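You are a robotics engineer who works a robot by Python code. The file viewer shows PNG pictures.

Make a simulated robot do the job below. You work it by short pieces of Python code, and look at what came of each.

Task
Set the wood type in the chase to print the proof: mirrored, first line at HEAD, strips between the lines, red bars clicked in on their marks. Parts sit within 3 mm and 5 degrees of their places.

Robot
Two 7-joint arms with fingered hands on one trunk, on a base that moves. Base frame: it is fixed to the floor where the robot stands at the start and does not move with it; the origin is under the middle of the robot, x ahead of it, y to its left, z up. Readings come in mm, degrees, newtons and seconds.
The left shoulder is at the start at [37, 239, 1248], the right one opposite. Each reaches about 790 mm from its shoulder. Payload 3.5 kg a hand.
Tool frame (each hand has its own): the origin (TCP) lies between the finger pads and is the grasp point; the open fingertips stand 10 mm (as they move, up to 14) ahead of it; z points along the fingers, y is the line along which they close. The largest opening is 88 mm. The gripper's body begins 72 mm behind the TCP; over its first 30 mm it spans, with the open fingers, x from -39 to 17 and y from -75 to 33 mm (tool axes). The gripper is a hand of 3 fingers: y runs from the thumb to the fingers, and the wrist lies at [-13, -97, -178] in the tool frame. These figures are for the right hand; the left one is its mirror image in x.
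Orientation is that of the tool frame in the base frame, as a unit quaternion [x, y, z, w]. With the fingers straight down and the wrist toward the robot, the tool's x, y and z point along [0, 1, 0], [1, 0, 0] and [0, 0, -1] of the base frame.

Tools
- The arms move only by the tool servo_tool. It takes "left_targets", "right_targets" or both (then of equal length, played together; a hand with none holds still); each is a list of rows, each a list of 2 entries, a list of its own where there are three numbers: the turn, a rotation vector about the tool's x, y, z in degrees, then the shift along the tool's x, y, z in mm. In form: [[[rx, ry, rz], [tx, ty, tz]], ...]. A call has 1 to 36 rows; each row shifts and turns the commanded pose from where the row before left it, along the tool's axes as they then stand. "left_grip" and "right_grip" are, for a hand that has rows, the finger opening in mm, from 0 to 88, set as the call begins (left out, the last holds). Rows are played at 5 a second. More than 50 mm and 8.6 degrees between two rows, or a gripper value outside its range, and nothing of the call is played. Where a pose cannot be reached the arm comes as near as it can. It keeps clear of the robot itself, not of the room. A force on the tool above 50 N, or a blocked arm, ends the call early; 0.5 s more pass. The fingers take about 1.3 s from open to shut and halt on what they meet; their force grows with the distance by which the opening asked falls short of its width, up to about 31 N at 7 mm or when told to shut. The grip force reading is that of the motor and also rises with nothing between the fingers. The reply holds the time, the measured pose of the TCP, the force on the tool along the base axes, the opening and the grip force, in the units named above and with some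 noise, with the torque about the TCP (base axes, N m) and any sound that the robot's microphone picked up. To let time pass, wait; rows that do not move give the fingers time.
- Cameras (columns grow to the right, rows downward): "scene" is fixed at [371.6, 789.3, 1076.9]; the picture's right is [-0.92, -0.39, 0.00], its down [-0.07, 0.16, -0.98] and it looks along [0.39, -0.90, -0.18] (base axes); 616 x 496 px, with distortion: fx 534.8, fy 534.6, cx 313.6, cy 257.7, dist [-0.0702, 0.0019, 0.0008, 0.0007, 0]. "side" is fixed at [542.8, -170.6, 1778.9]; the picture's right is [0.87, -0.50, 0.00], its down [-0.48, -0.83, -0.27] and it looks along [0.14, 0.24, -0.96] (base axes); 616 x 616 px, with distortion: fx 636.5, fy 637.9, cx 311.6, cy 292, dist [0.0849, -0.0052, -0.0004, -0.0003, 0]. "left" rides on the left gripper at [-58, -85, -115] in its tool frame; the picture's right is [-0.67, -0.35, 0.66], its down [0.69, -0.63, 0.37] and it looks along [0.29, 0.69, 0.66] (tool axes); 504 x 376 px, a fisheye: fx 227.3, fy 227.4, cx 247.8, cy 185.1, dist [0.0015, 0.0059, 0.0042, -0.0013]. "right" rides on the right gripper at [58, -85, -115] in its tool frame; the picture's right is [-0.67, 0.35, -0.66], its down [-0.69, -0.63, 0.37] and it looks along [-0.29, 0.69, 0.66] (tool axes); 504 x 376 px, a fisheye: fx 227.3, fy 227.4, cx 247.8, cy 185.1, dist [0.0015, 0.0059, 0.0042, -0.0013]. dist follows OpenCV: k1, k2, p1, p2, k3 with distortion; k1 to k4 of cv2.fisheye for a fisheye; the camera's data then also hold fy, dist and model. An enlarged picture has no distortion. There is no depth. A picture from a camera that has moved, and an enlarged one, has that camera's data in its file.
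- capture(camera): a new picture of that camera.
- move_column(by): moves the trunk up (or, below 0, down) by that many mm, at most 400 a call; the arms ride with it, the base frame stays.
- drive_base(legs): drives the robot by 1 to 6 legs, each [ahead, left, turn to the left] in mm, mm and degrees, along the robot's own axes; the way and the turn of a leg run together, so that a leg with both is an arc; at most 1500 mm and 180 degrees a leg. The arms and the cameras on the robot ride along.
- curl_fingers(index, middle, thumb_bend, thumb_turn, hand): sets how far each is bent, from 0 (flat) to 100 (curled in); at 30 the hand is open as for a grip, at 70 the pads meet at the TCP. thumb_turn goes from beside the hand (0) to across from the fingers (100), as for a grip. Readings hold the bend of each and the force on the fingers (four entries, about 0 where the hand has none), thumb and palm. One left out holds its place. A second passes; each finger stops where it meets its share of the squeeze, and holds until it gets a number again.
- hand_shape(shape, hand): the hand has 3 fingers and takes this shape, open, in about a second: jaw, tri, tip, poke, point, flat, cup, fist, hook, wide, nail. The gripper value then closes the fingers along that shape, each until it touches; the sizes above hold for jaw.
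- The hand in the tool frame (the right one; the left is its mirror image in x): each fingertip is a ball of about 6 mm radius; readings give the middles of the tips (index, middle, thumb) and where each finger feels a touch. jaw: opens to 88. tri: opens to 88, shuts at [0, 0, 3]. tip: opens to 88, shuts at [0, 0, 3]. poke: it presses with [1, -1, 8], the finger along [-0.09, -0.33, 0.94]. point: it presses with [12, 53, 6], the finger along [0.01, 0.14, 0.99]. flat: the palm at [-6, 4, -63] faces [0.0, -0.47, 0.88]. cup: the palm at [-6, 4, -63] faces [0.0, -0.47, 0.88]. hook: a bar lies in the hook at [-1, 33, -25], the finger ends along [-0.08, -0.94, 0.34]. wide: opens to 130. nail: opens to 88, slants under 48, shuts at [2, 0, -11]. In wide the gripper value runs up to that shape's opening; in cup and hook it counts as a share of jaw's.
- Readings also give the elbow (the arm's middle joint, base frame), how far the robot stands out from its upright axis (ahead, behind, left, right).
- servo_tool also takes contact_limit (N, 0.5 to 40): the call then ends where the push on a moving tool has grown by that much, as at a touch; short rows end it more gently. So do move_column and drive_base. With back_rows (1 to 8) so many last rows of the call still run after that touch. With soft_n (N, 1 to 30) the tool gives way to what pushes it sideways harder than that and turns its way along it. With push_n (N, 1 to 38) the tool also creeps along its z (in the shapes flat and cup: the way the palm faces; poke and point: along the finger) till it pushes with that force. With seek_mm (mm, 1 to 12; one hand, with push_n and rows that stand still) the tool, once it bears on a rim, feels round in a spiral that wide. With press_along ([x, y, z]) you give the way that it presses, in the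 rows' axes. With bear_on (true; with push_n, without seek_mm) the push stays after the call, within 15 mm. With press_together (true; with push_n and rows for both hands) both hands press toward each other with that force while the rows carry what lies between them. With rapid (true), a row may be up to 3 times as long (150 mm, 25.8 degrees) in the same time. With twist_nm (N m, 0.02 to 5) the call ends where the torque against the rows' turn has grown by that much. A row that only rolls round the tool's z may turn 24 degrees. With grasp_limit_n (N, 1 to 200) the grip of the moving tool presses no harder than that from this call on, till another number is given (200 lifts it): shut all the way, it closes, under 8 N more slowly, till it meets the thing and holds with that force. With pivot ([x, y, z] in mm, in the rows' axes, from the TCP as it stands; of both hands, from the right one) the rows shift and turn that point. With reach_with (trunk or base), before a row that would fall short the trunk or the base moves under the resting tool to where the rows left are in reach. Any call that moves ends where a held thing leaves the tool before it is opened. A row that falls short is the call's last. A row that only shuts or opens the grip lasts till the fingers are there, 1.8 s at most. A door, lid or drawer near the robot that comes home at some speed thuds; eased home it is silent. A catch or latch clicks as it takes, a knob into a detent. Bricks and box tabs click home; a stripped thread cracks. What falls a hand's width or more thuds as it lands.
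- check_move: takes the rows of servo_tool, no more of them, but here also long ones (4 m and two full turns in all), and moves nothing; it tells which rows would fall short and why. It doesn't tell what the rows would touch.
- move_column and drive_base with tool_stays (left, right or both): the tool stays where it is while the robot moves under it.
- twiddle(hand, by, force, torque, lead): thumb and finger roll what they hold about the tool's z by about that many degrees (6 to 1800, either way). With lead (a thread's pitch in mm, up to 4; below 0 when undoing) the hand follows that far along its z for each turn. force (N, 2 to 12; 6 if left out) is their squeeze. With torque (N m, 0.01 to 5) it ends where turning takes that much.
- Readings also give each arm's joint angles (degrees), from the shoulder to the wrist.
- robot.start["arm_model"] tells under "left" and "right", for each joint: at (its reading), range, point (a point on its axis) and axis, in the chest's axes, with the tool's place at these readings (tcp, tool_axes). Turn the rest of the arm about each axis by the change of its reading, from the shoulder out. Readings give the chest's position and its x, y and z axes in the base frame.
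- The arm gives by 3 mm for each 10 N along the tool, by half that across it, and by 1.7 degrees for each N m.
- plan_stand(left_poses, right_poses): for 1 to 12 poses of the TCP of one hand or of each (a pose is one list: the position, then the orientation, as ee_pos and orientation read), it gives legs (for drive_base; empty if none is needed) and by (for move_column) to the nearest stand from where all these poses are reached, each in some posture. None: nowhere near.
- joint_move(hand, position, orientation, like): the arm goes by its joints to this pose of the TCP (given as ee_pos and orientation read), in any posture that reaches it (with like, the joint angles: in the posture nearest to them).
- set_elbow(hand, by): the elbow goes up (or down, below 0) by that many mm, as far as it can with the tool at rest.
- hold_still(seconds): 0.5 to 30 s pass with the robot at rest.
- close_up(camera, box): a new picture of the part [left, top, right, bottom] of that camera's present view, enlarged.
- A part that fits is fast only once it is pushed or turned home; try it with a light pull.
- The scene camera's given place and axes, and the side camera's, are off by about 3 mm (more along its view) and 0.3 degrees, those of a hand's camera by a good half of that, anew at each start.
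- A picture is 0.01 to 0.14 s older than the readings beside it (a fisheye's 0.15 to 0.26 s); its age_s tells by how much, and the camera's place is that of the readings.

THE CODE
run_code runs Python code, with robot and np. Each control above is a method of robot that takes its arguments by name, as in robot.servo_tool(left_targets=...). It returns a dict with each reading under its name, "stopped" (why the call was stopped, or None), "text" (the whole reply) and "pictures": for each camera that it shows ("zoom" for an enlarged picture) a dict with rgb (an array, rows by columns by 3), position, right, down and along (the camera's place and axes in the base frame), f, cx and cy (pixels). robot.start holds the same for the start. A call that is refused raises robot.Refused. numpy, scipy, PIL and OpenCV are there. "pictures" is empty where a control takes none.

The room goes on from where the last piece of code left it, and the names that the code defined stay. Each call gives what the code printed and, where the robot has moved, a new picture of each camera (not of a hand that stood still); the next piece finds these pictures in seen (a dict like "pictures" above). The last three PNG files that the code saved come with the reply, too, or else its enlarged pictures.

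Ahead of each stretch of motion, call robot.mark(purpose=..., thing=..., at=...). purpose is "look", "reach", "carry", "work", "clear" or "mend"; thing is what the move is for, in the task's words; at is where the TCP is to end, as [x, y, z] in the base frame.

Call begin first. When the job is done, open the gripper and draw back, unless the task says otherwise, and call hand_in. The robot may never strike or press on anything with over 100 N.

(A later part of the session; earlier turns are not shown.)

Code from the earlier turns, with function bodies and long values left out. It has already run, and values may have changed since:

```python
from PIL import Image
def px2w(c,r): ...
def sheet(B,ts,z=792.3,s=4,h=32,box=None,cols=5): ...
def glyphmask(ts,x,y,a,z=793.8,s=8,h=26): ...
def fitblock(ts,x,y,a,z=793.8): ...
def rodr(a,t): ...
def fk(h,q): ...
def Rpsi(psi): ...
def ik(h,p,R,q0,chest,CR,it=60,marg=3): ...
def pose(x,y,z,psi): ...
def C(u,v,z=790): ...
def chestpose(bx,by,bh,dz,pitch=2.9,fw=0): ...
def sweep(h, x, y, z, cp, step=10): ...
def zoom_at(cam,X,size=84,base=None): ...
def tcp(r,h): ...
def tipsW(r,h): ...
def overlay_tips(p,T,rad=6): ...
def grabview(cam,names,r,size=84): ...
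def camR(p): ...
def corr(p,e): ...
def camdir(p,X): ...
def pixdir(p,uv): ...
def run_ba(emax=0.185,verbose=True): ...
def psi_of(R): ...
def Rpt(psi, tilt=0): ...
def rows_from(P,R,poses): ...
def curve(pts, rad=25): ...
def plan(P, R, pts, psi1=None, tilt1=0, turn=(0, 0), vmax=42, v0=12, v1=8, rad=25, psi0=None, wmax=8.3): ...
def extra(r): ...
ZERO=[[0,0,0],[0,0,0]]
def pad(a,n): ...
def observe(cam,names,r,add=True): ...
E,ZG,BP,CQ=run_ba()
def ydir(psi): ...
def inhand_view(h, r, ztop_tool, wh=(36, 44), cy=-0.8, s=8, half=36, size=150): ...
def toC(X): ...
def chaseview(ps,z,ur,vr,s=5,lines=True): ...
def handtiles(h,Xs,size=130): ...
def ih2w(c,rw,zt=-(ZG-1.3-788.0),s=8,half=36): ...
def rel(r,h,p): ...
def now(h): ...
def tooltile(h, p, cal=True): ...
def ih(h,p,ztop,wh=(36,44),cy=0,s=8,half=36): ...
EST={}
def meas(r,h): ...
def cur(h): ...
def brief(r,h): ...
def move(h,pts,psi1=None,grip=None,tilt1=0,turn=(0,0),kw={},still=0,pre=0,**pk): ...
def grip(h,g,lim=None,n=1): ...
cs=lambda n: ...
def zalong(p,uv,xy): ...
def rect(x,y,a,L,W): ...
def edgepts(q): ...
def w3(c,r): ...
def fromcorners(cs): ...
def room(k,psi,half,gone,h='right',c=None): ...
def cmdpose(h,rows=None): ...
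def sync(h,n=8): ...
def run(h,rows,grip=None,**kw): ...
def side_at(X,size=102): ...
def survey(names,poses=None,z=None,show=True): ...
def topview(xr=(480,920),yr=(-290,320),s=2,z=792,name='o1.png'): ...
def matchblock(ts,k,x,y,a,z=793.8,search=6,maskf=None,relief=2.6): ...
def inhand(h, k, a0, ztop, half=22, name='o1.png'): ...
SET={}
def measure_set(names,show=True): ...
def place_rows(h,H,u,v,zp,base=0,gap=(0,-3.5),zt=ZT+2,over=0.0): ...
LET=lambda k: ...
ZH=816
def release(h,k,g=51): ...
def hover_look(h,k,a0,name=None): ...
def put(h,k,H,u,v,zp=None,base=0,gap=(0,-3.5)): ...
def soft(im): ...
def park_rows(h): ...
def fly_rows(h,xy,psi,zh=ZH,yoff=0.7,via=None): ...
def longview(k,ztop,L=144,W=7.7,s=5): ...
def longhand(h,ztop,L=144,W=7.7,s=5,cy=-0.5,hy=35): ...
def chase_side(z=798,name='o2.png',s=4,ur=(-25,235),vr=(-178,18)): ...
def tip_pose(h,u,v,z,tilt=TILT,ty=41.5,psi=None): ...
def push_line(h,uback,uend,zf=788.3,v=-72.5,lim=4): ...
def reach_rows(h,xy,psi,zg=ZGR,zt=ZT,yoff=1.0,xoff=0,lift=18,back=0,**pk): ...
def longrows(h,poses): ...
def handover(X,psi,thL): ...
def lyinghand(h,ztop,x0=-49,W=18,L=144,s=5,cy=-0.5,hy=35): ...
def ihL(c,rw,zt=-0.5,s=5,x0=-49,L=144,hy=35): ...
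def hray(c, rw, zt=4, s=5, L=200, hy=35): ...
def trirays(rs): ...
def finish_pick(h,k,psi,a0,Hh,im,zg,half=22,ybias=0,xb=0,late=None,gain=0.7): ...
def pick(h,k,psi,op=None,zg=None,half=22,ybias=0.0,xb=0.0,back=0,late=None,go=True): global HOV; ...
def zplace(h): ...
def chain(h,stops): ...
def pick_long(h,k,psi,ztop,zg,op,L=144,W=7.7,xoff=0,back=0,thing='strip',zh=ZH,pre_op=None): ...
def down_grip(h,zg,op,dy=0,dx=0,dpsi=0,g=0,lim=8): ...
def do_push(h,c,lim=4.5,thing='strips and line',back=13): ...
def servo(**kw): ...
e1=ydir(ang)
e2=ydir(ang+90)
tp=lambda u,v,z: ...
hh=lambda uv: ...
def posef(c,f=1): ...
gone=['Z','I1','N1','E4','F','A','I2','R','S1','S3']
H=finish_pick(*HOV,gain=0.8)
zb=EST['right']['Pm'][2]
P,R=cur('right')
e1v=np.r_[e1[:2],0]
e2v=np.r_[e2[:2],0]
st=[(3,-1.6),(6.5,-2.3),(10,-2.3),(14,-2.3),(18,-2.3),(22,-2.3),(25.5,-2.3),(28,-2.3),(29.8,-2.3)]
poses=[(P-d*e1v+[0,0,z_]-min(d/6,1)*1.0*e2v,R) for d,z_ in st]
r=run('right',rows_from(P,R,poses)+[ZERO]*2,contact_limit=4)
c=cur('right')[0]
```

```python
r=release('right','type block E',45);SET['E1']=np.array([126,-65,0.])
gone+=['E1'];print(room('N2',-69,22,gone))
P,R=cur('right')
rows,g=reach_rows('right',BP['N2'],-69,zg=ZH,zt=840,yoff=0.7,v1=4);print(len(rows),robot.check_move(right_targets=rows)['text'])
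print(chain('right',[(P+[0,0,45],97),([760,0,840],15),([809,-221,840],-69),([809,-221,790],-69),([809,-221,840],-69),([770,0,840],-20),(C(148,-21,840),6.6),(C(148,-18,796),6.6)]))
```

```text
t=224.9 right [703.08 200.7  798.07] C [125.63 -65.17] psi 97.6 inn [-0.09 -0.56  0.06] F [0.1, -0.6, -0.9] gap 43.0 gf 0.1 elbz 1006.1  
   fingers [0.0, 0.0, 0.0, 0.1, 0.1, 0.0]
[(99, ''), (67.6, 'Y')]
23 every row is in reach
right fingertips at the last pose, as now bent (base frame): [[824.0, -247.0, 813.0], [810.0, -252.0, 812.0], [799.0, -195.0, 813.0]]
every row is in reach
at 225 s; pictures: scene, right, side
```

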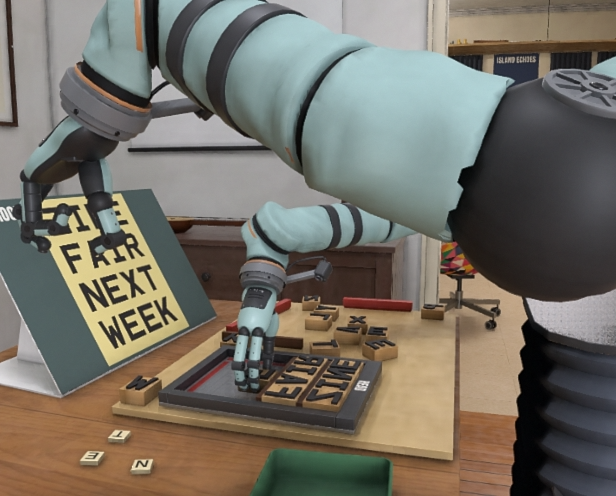

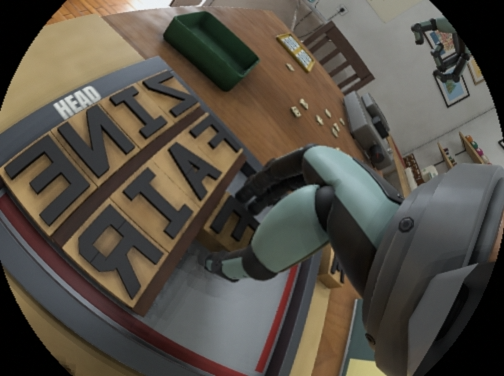

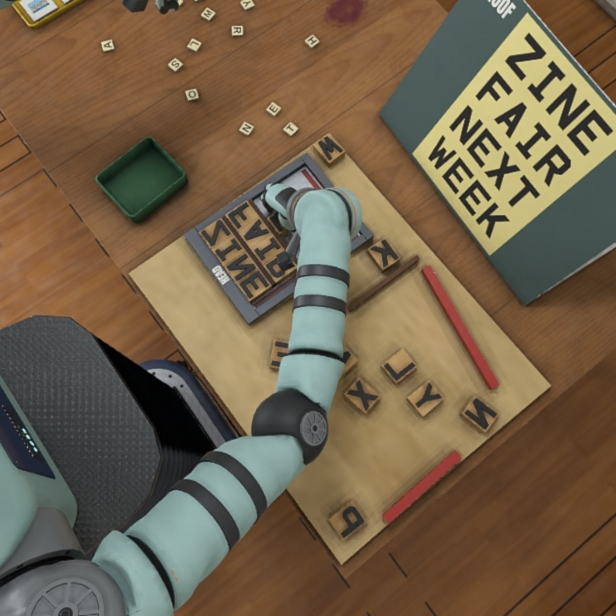

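```python
pick('right','N2',-69,op=58,go=False)
measure_set(['E1','F','A','I2','R']);chase_side(797,'o2.png');
```

```text
survey N2:[0.0, 0.1, -0.1]/0.15
t=229.9 right [ 808.94 -222.2   816.  ] C [ 182.17 -497.44] psi -69.1 inn [ 0.1   0.23 -0.27] F [0.0, 0.0, -0.5] gap 57.3 gf 0.1 elbz 962.1  
  hover N2 [ 0.18  3.71 -0.74] 0.18
  in chase E1:[126.3, -64.5, -0.1]/0.14 F:[74.1, -19.0, -0.8]/0.09 A:[74.3, -55.3, -0.1]/0.09 I2:[74.1, -91.4, -0.0]/0.06 R:[74.0, -127.2, -0.0]/0.09
at 230 s; pictures: scene, right, side, o1.png, o2.png
```

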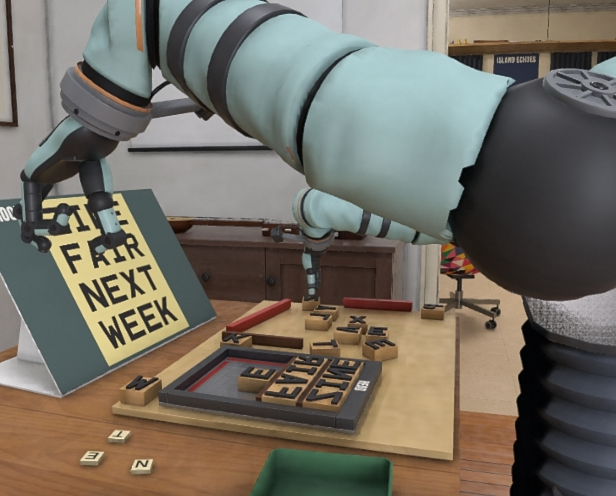

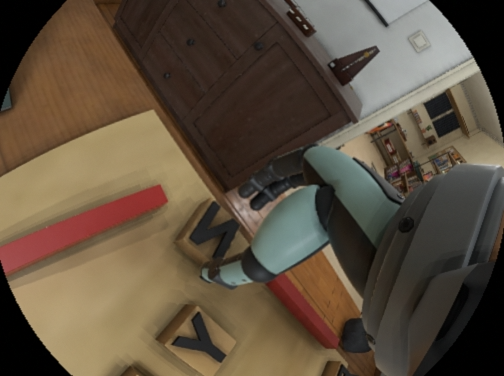

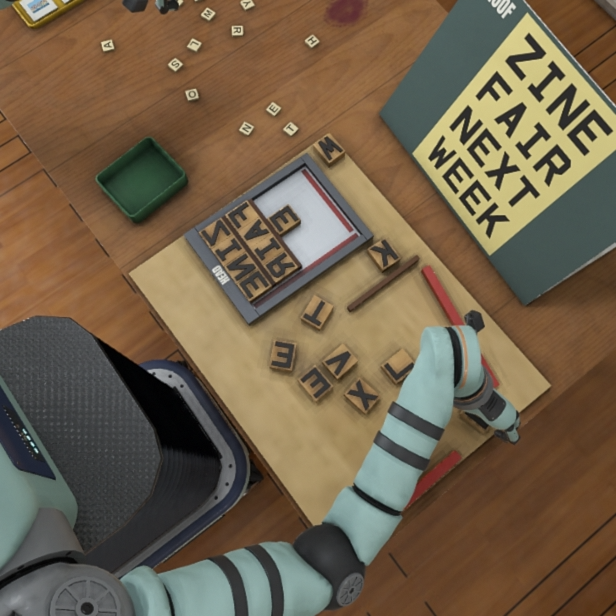

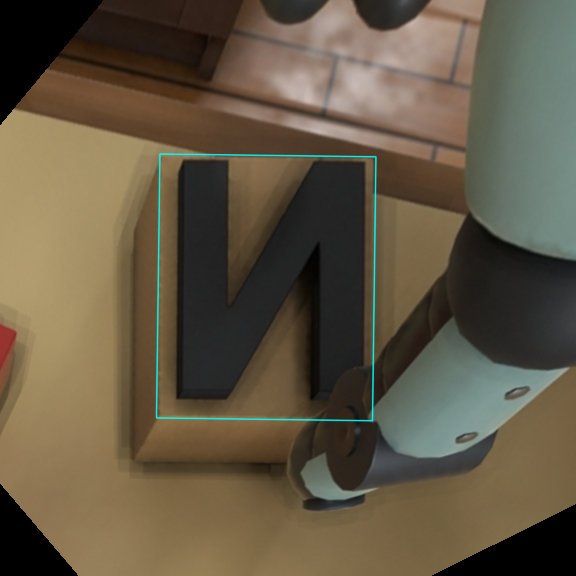

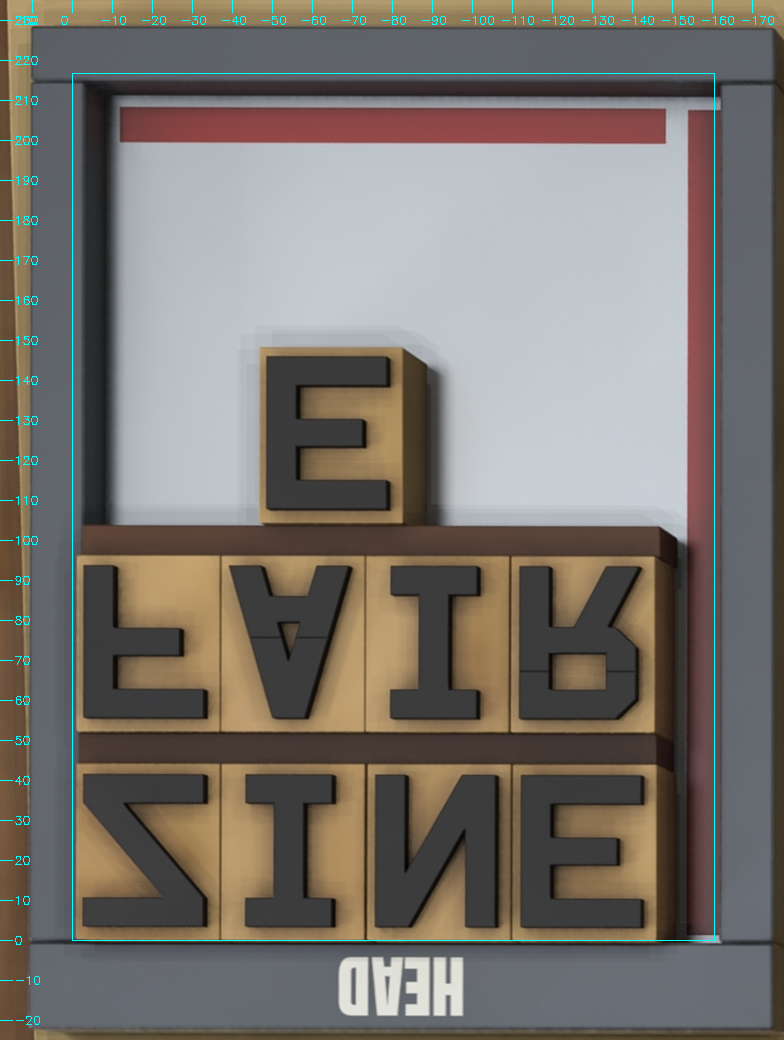

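```python
H=finish_pick(*HOV,gain=0.8);zb=EST['right']['Pm'][2];print(H,zb,zplace('right'))
r=put('right','N2',H,148.5,-19,zp=zb+6.5-2.2,gap=(0,-4.5));print('lift over board',EST['right']['Pm'][2]-zb)
chase_side(798,'o3.png');
```

```text
t=231.0 right [ 811.96 -221.8   790.5 ] C [ 185.22 -497.39] psi -69.5 inn [-0.19 -0.38  0.46] F [-0.3, -1.2, 1.2] gap 57.3 gf 0.0 elbz 959.7  
t=232.4 right [ 811.96 -221.8   790.5 ] C [ 185.22 -497.39] psi -69.5 inn [-0.18 -0.46  0.45] F [0.5, -0.6, -0.6] gap 38.8 gf 9.7 elbz 959.7  
   fingers [5.7, 3.5, 0.0, 0.0, 9.2, 0.0]
  inhand N2 [ 0.28  0.55 -0.72] 0.21
[ 0.28  0.55 -0.72] 790.948019388691 797.5240969270915
t=236.5 right [720.29 248.62 795.25] C [148.23 -19.55] psi 7.3 inn [-1.16 -0.36  2.19] F [-0.6, -1.9, 4.4] gap 38.2 gf 9.6 elbz 1042.5  
  mean F [-0.65, -1.61, 5.09]
lift over board 6.489786893775545
at 237 s; pictures: scene, right, side, o1.png, o2.png, o3.png
```

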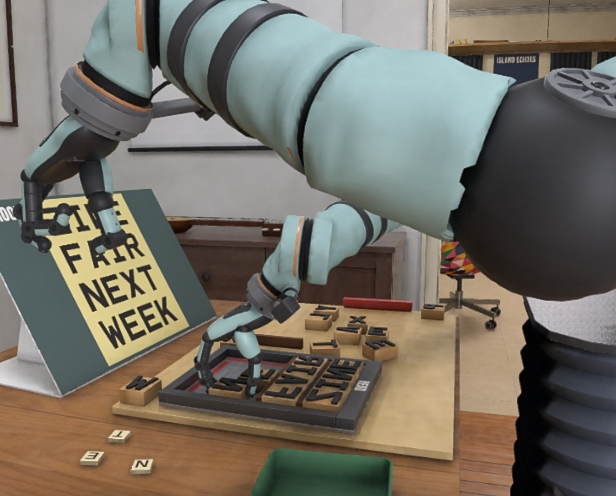

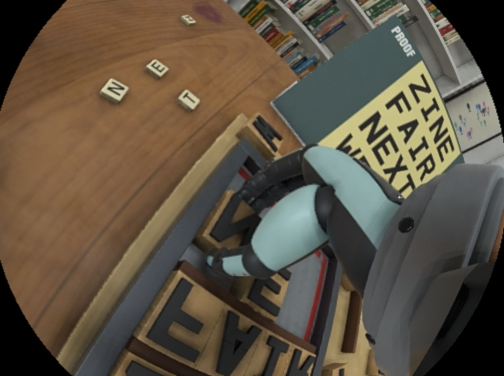

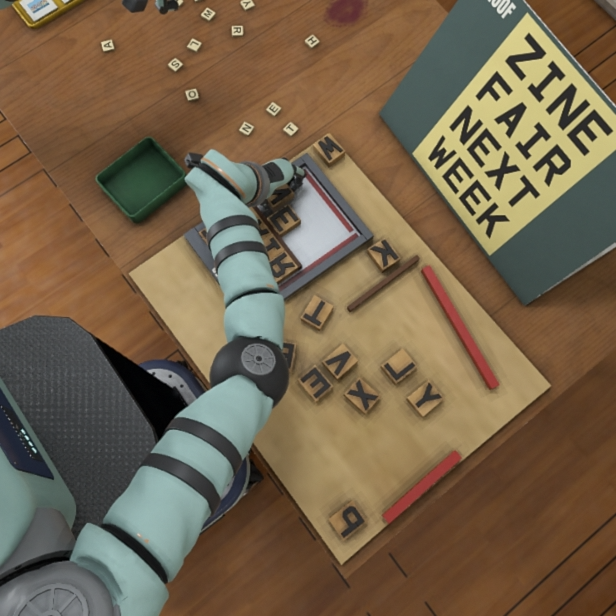

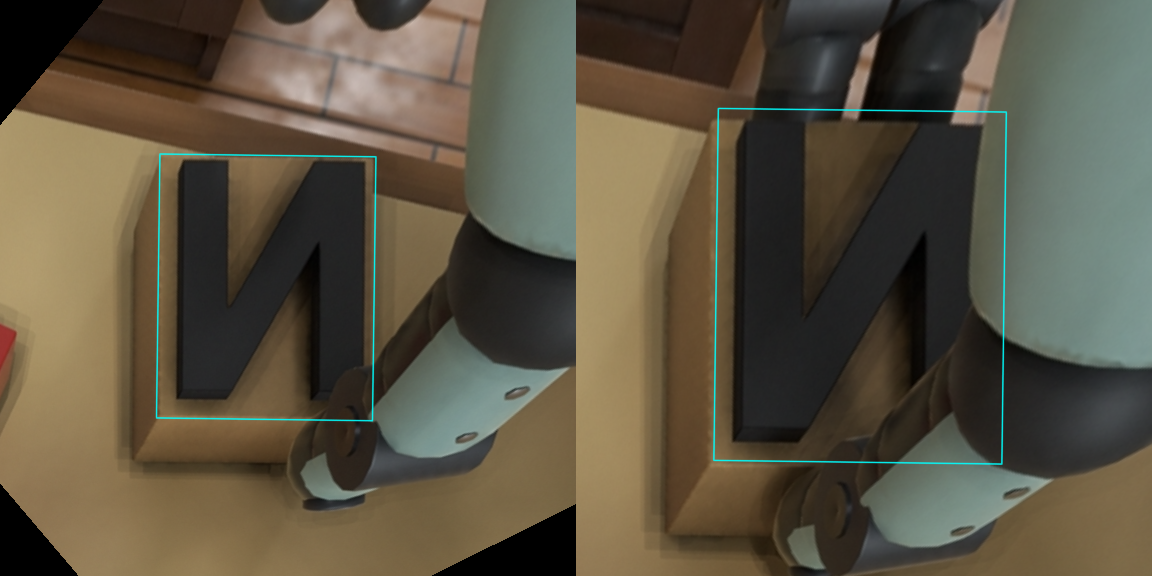

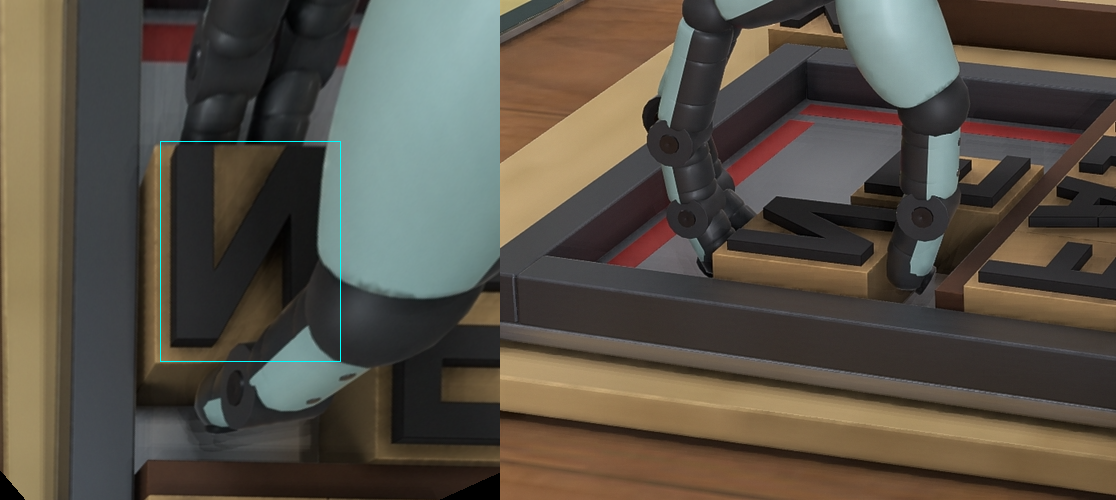

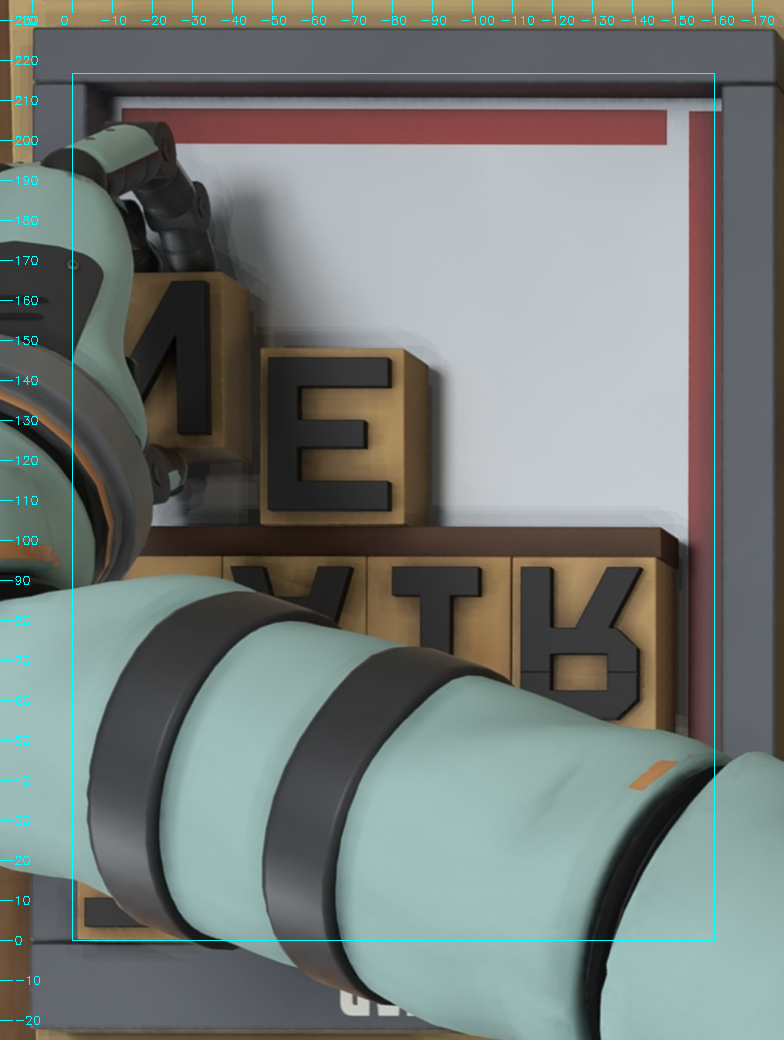

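```python
P,R=cur('right')
r=run('right',rows_from(P,R,[(P+1.2*e1v+[0,0,1.2],R),(P+3.2*e1v+[0,0,1.3],R)]))
r=release('right','type block N',51)
gone+=['N2'];print(room('X',108,22,gone),room('X',-72,22,gone),room('X',18,18,gone),room('T',29,22,gone))
```

```text
t=237.3 right [723.47 248.98 796.55] C [151.43 -19.55] psi 7.3 inn [-0.41 -0.82  0.76] F [-1.7, -2.0, 3.2] gap 38.2 gf 9.6 elbz 1053.5  
t=238.5 right [723.47 248.98 796.55] C [151.43 -19.55] psi 7.3 inn [-0.14 -1.08 -0.72] F [0.0, 0.3, -0.5] gap 50.7 gf 0.1 elbz 1051.6  
   fingers [0.1, 0.0, 0.0, 0.0, 0.0, 0.0]
[(20.1, 'V'), (99, '')] [(99, ''), (21.1, 'V')] [(32.1, 'L'), (99, '')] [(77.6, 'chase'), (38.1, 'E3')]
at 239 s; pictures: scene, right, side
```

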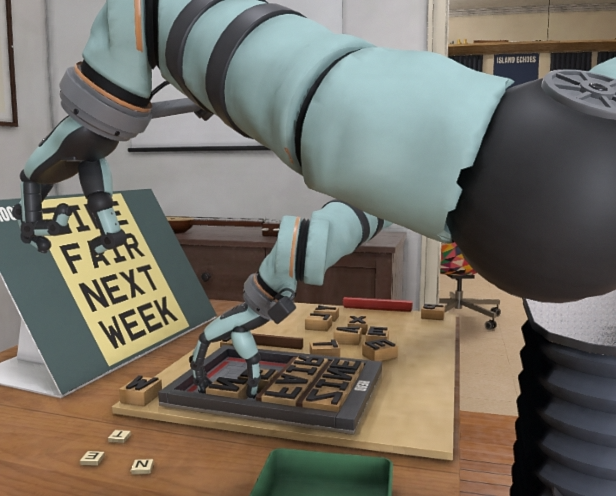

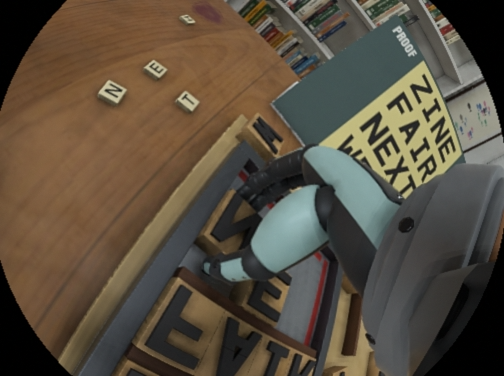

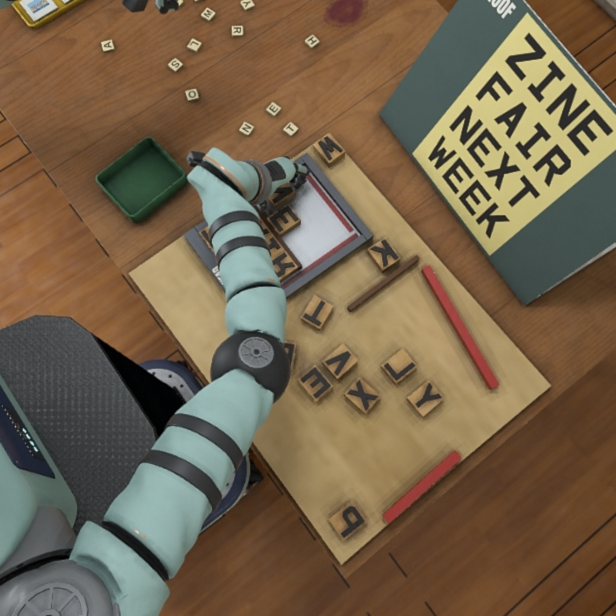

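```python
pick('right','X',108,op=53,ybias=-0.8,go=False)
SET['N2']=np.array([148,-19,0.]);measure_set(['N2','E1']);chase_side(797,'o2.png');
```

```text
survey X:[0.0, 0.0, 0.0]/0.09
t=242.8 right [ 667.94 -109.87  816.  ] C [  55.02 -369.65] psi 108.0 inn [-0.81  0.65 -0.5 ] F [0.6, 0.5, -0.9] gap 53.4 gf 0.1 elbz 1100.9  
  hover X [-3.01 -0.09 -0.16] 0.1
  in chase N2:[149.1, -18.8, 0.4]/0.17 E1:[126.3, -64.5, -0.1]/0.13
at 243 s; pictures: scene, right, side, o1.png, o2.png
```

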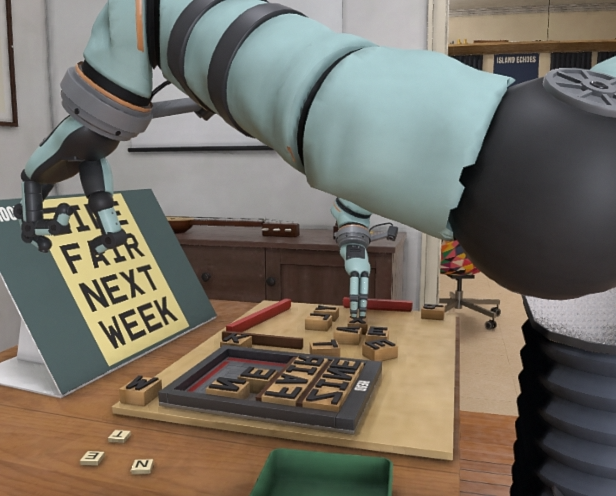

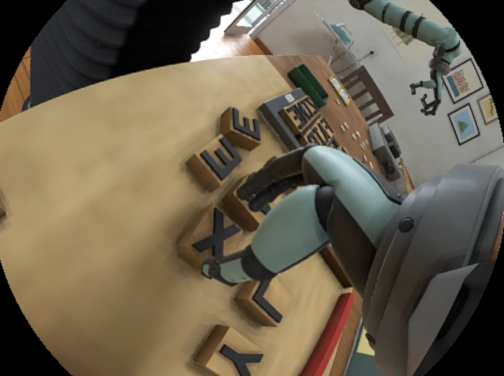

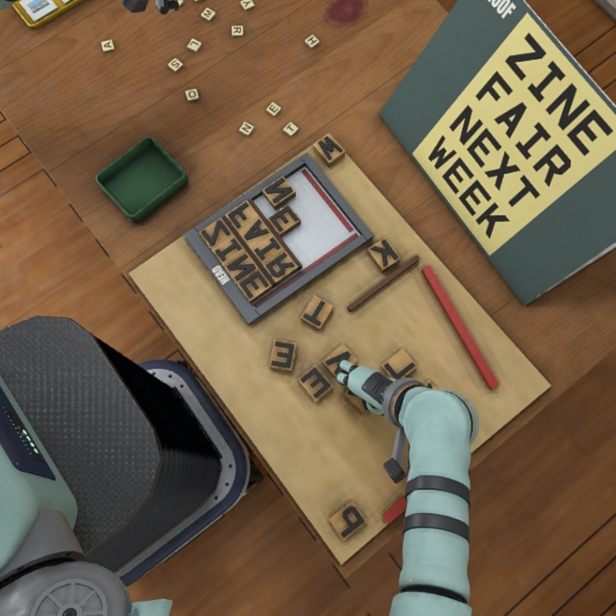

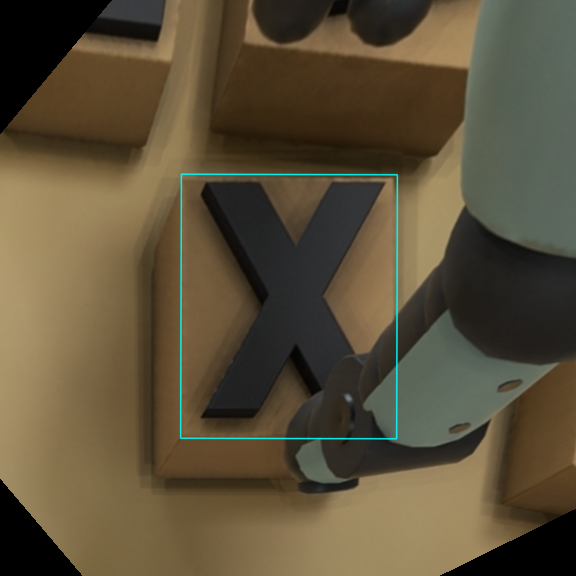

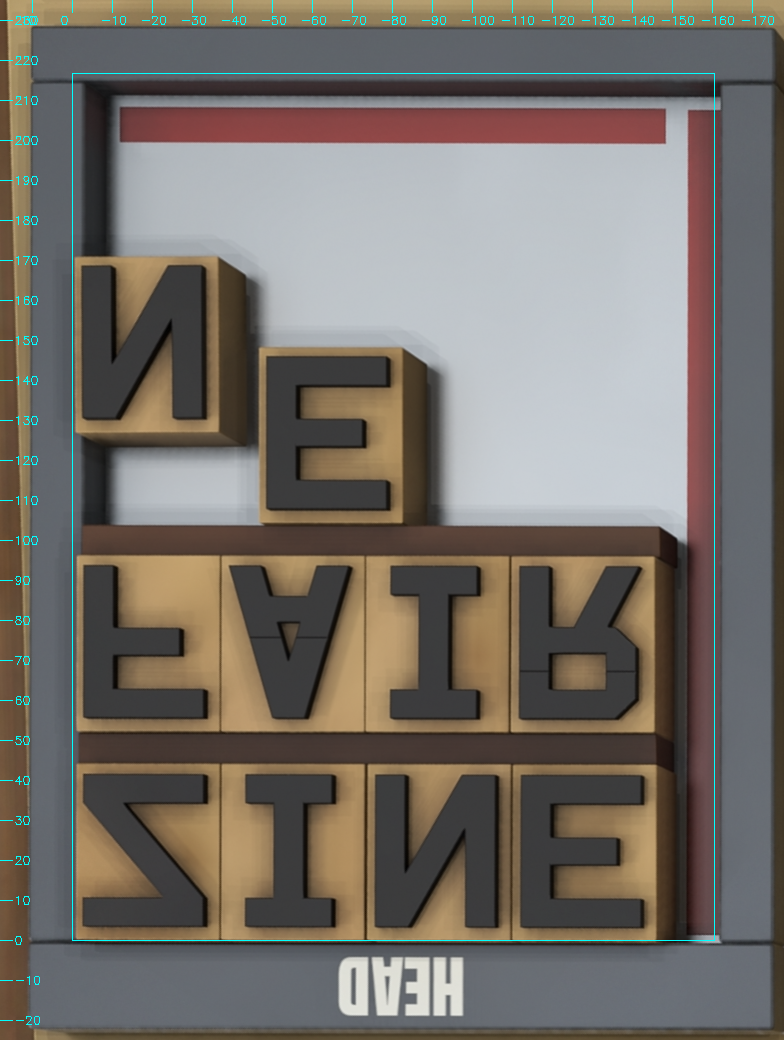

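```python
H=finish_pick(*HOV,gain=0.8);zb=EST['right']['Pm'][2];print(H,zb,zplace('right'))
r=put('right','X',H,146,-104,zp=zb+6.0,gap=(0,-2));print('lift over board',EST['right']['Pm'][2]-zb)
chase_side(798,'o3.png');
```

```text
t=243.8 right [ 668.78 -112.21  790.5 ] C [  55.59 -372.07] psi 108.0 inn [-0.41  0.33  1.31] F [0.2, -1.1, 2.9] gap 53.8 gf 0.1 elbz 1087.8  
t=245.3 right [ 668.78 -112.21  790.5 ] C [  55.59 -372.07] psi 108.0 inn [-0.59  0.32  1.27] F [0.5, -0.2, 2.8] gap 37.8 gf 9.8 elbz 1084.5  
   fingers [5.9, 7.0, 0.1, 0.0, 9.5, 0.1]
  inhand X [-0.73 -0.22 -0.71] 0.09
[-0.73 -0.22 -0.71] 791.7683194788959 797.9337990821198
t=249.4 right [728.48 164.79 797.77] C [ 146.72 -103.77] psi 7.3 inn [-0.21  0.19  0.2 ] F [-1.0, -0.2, 1.9] gap 38.7 gf 10.0 elbz 1055.7  
  mean F [-0.76, 0.05, 0.62]
lift over board 6.197129409334707
at 249 s; pictures: scene, right, side, o1.png, o2.png, o3.png
```

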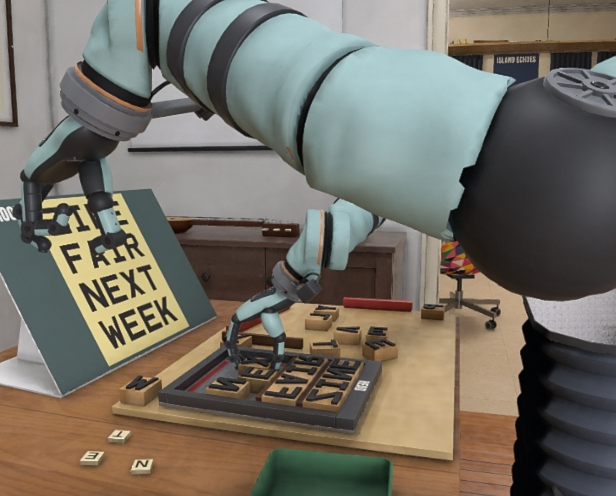

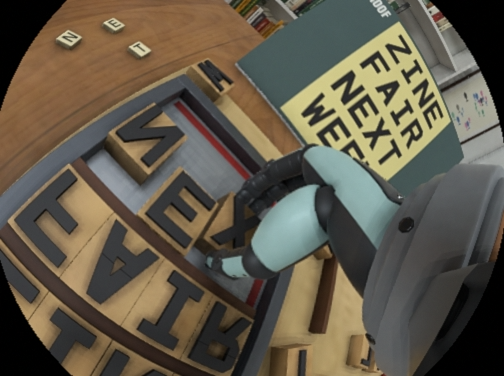

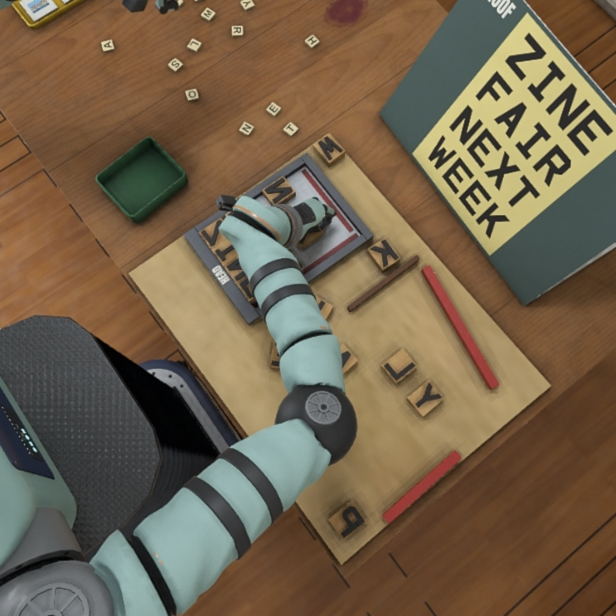

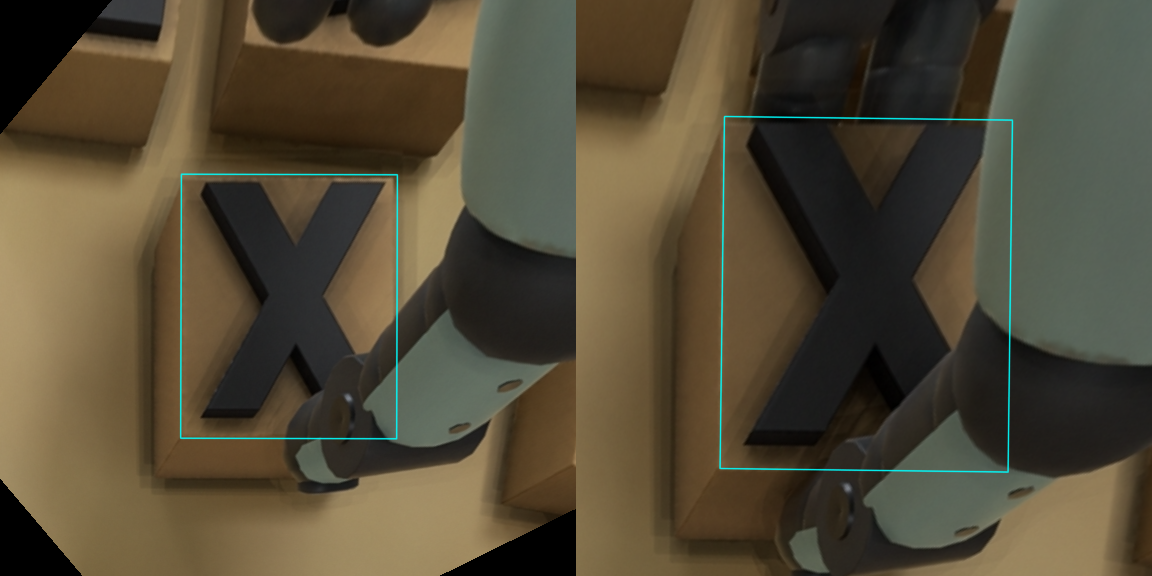

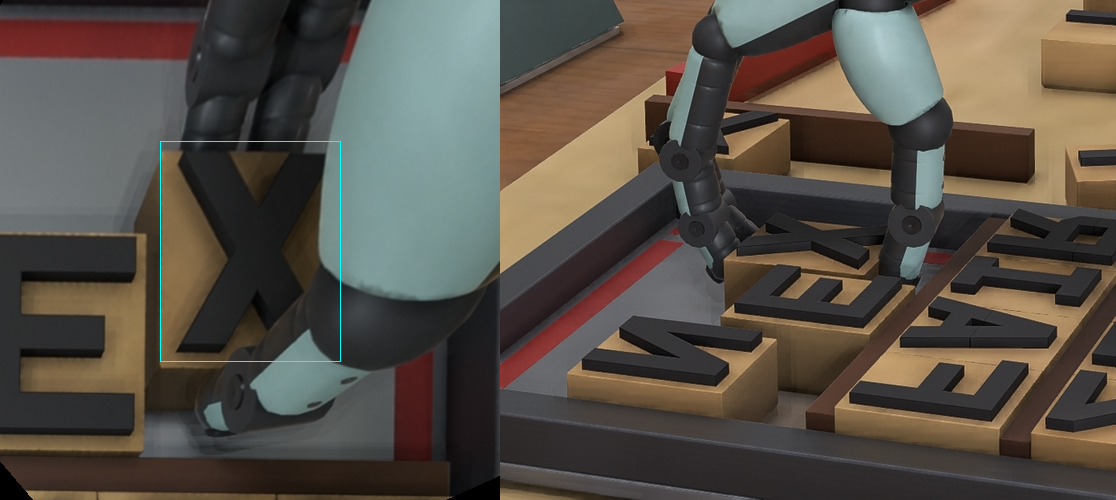

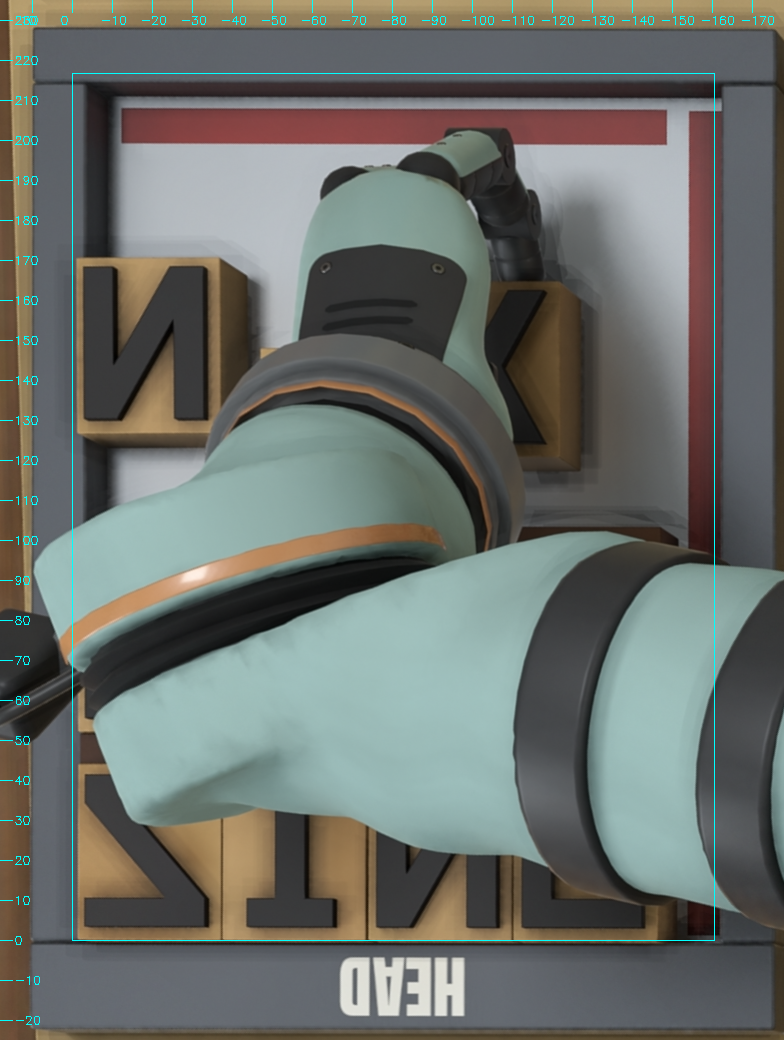

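```python
P,R=cur('right')
st=[(0,3.5,.4),(0,7,.4),(0.3,10,.4),(1.5,11.8,.4),(4,12.3,.3),(6.2,12.3,0)]
poses=[(P+a_*e1v+b_*e2v+[0,0,z_],R) for a_,b_,z_ in st]
robot.mark(purpose='carry',thing='type block X',at=poses[-1][0].round().tolist())
r=run('right',rows_from(P,R,poses)+[ZERO]*2);print(r['right_mean force'])
c=cur('right')[0]
Image.fromarray(np.hstack([ih('right',zoom_at('right',c,200),0.5,cy=-0.8,s=4,half=62),zoom_at('scene',c,104)['rgb']])).save('o2.png') if False else None
chase_side(798,'o3.png');
Image.fromarray(zoom_at('scene',c,104)['rgb']).save('o2.png')
```

```text
t=251.1 right [733.22 177.72 797.77] C [152.92 -91.46] psi 7.3 inn [-0.73  0.03 -0.69] F [0.5, 0.2, 1.7] gap 38.7 gf 9.9 elbz 1057.5  
[-0.14, 0.18, 1.2]
at 251 s; pictures: scene, right, side, o3.png, o2.png
```

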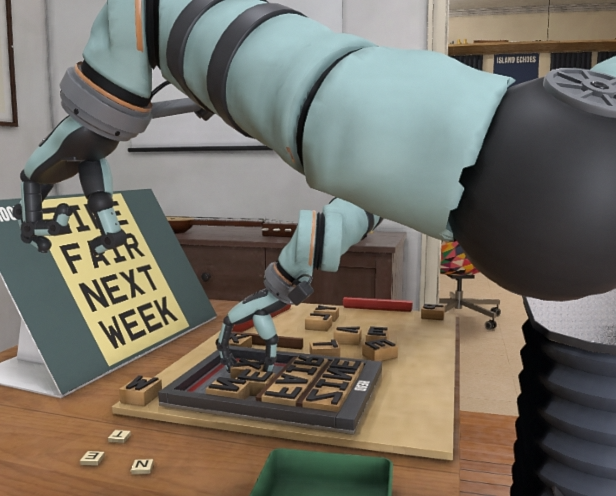

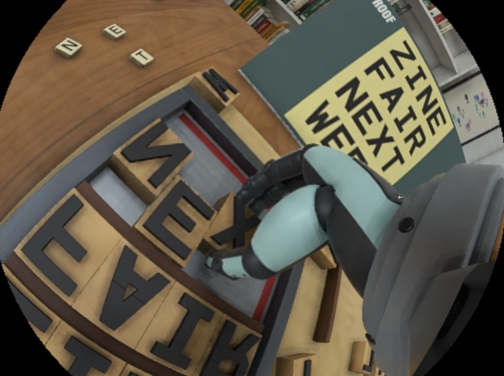

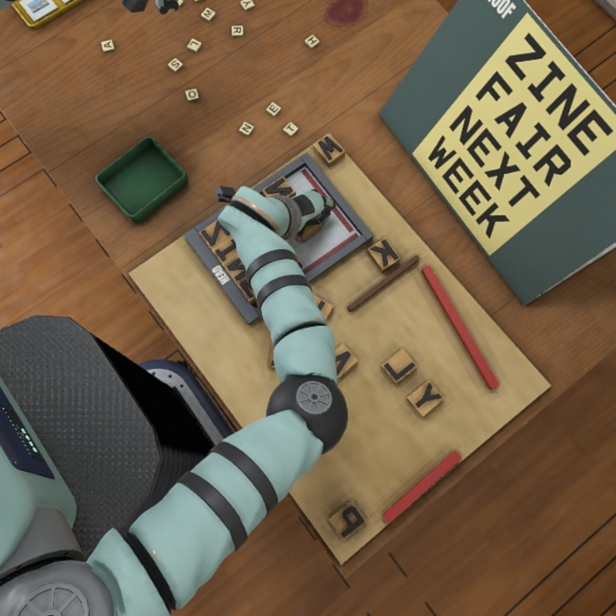

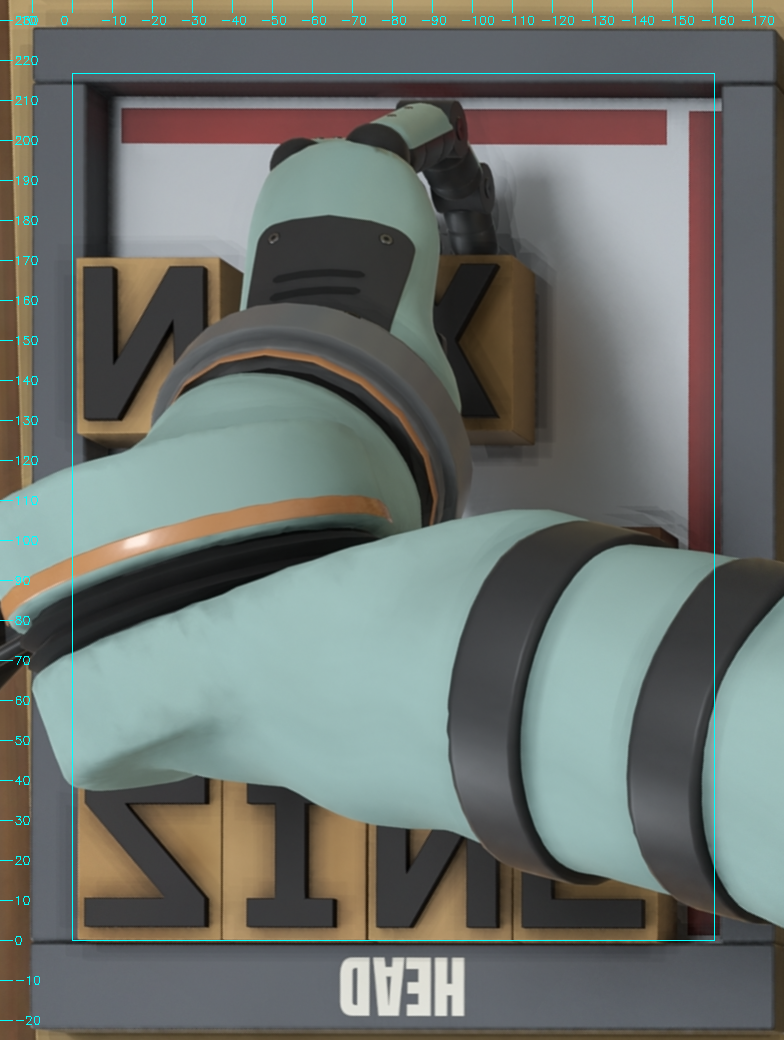

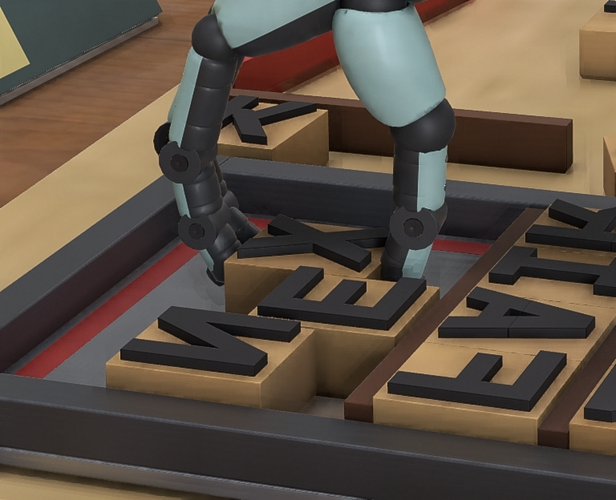

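```python
r=release('right','type block X',51);gone+=['X']
pick('right','T',29.3,op=56,go=False)
SET['X']=np.array([149,-92,0.]);SET['E1']=np.array([126.3,-55.5,0.]);measure_set(['N2','E1','X']);survey(['V','L','Y','K']);chase_side(797,'o2.png');
```

```text
t=252.9 right [733.22 177.72 797.77] C [152.92 -91.46] psi 7.3 inn [-1.11 -0.45 -0.87] F [-0.8, -0.7, 0.9] gap 50.0 gf 0.0 elbz 1057.5  
   fingers [0.0, 0.1, 0.1, 0.1, 0.1, 0.1]
  survey T:[0.8, -2.4, 10.1]/0.63
t=255.0 right [674.08  38.97 816.  ] C [  78.23 -222.5 ] psi 29.3 inn [-1.1  -0.28  1.52] F [-0.6, -0.6, 0.8] gap 55.1 gf 0.1 elbz 1081.8  
  hover T [0.9  0.01 0.17] 0.11
  in chase N2:[149.0, -18.8, 0.4]/0.16 E1:[127.0, -55.6, 0.8]/0.13 X:[149.7, -91.9, -0.2]/0.09
  survey V:[0.0, 0.2, -0.2]/0.17 L:[-0.0, -0.0, 0.0]/0.10 Y:[-0.0, -0.1, 0.1]/0.09 K:[0.0, 0.0, 0.1]/0.16
at 255 s; pictures: scene, right, side, o1.png, o2.png
```

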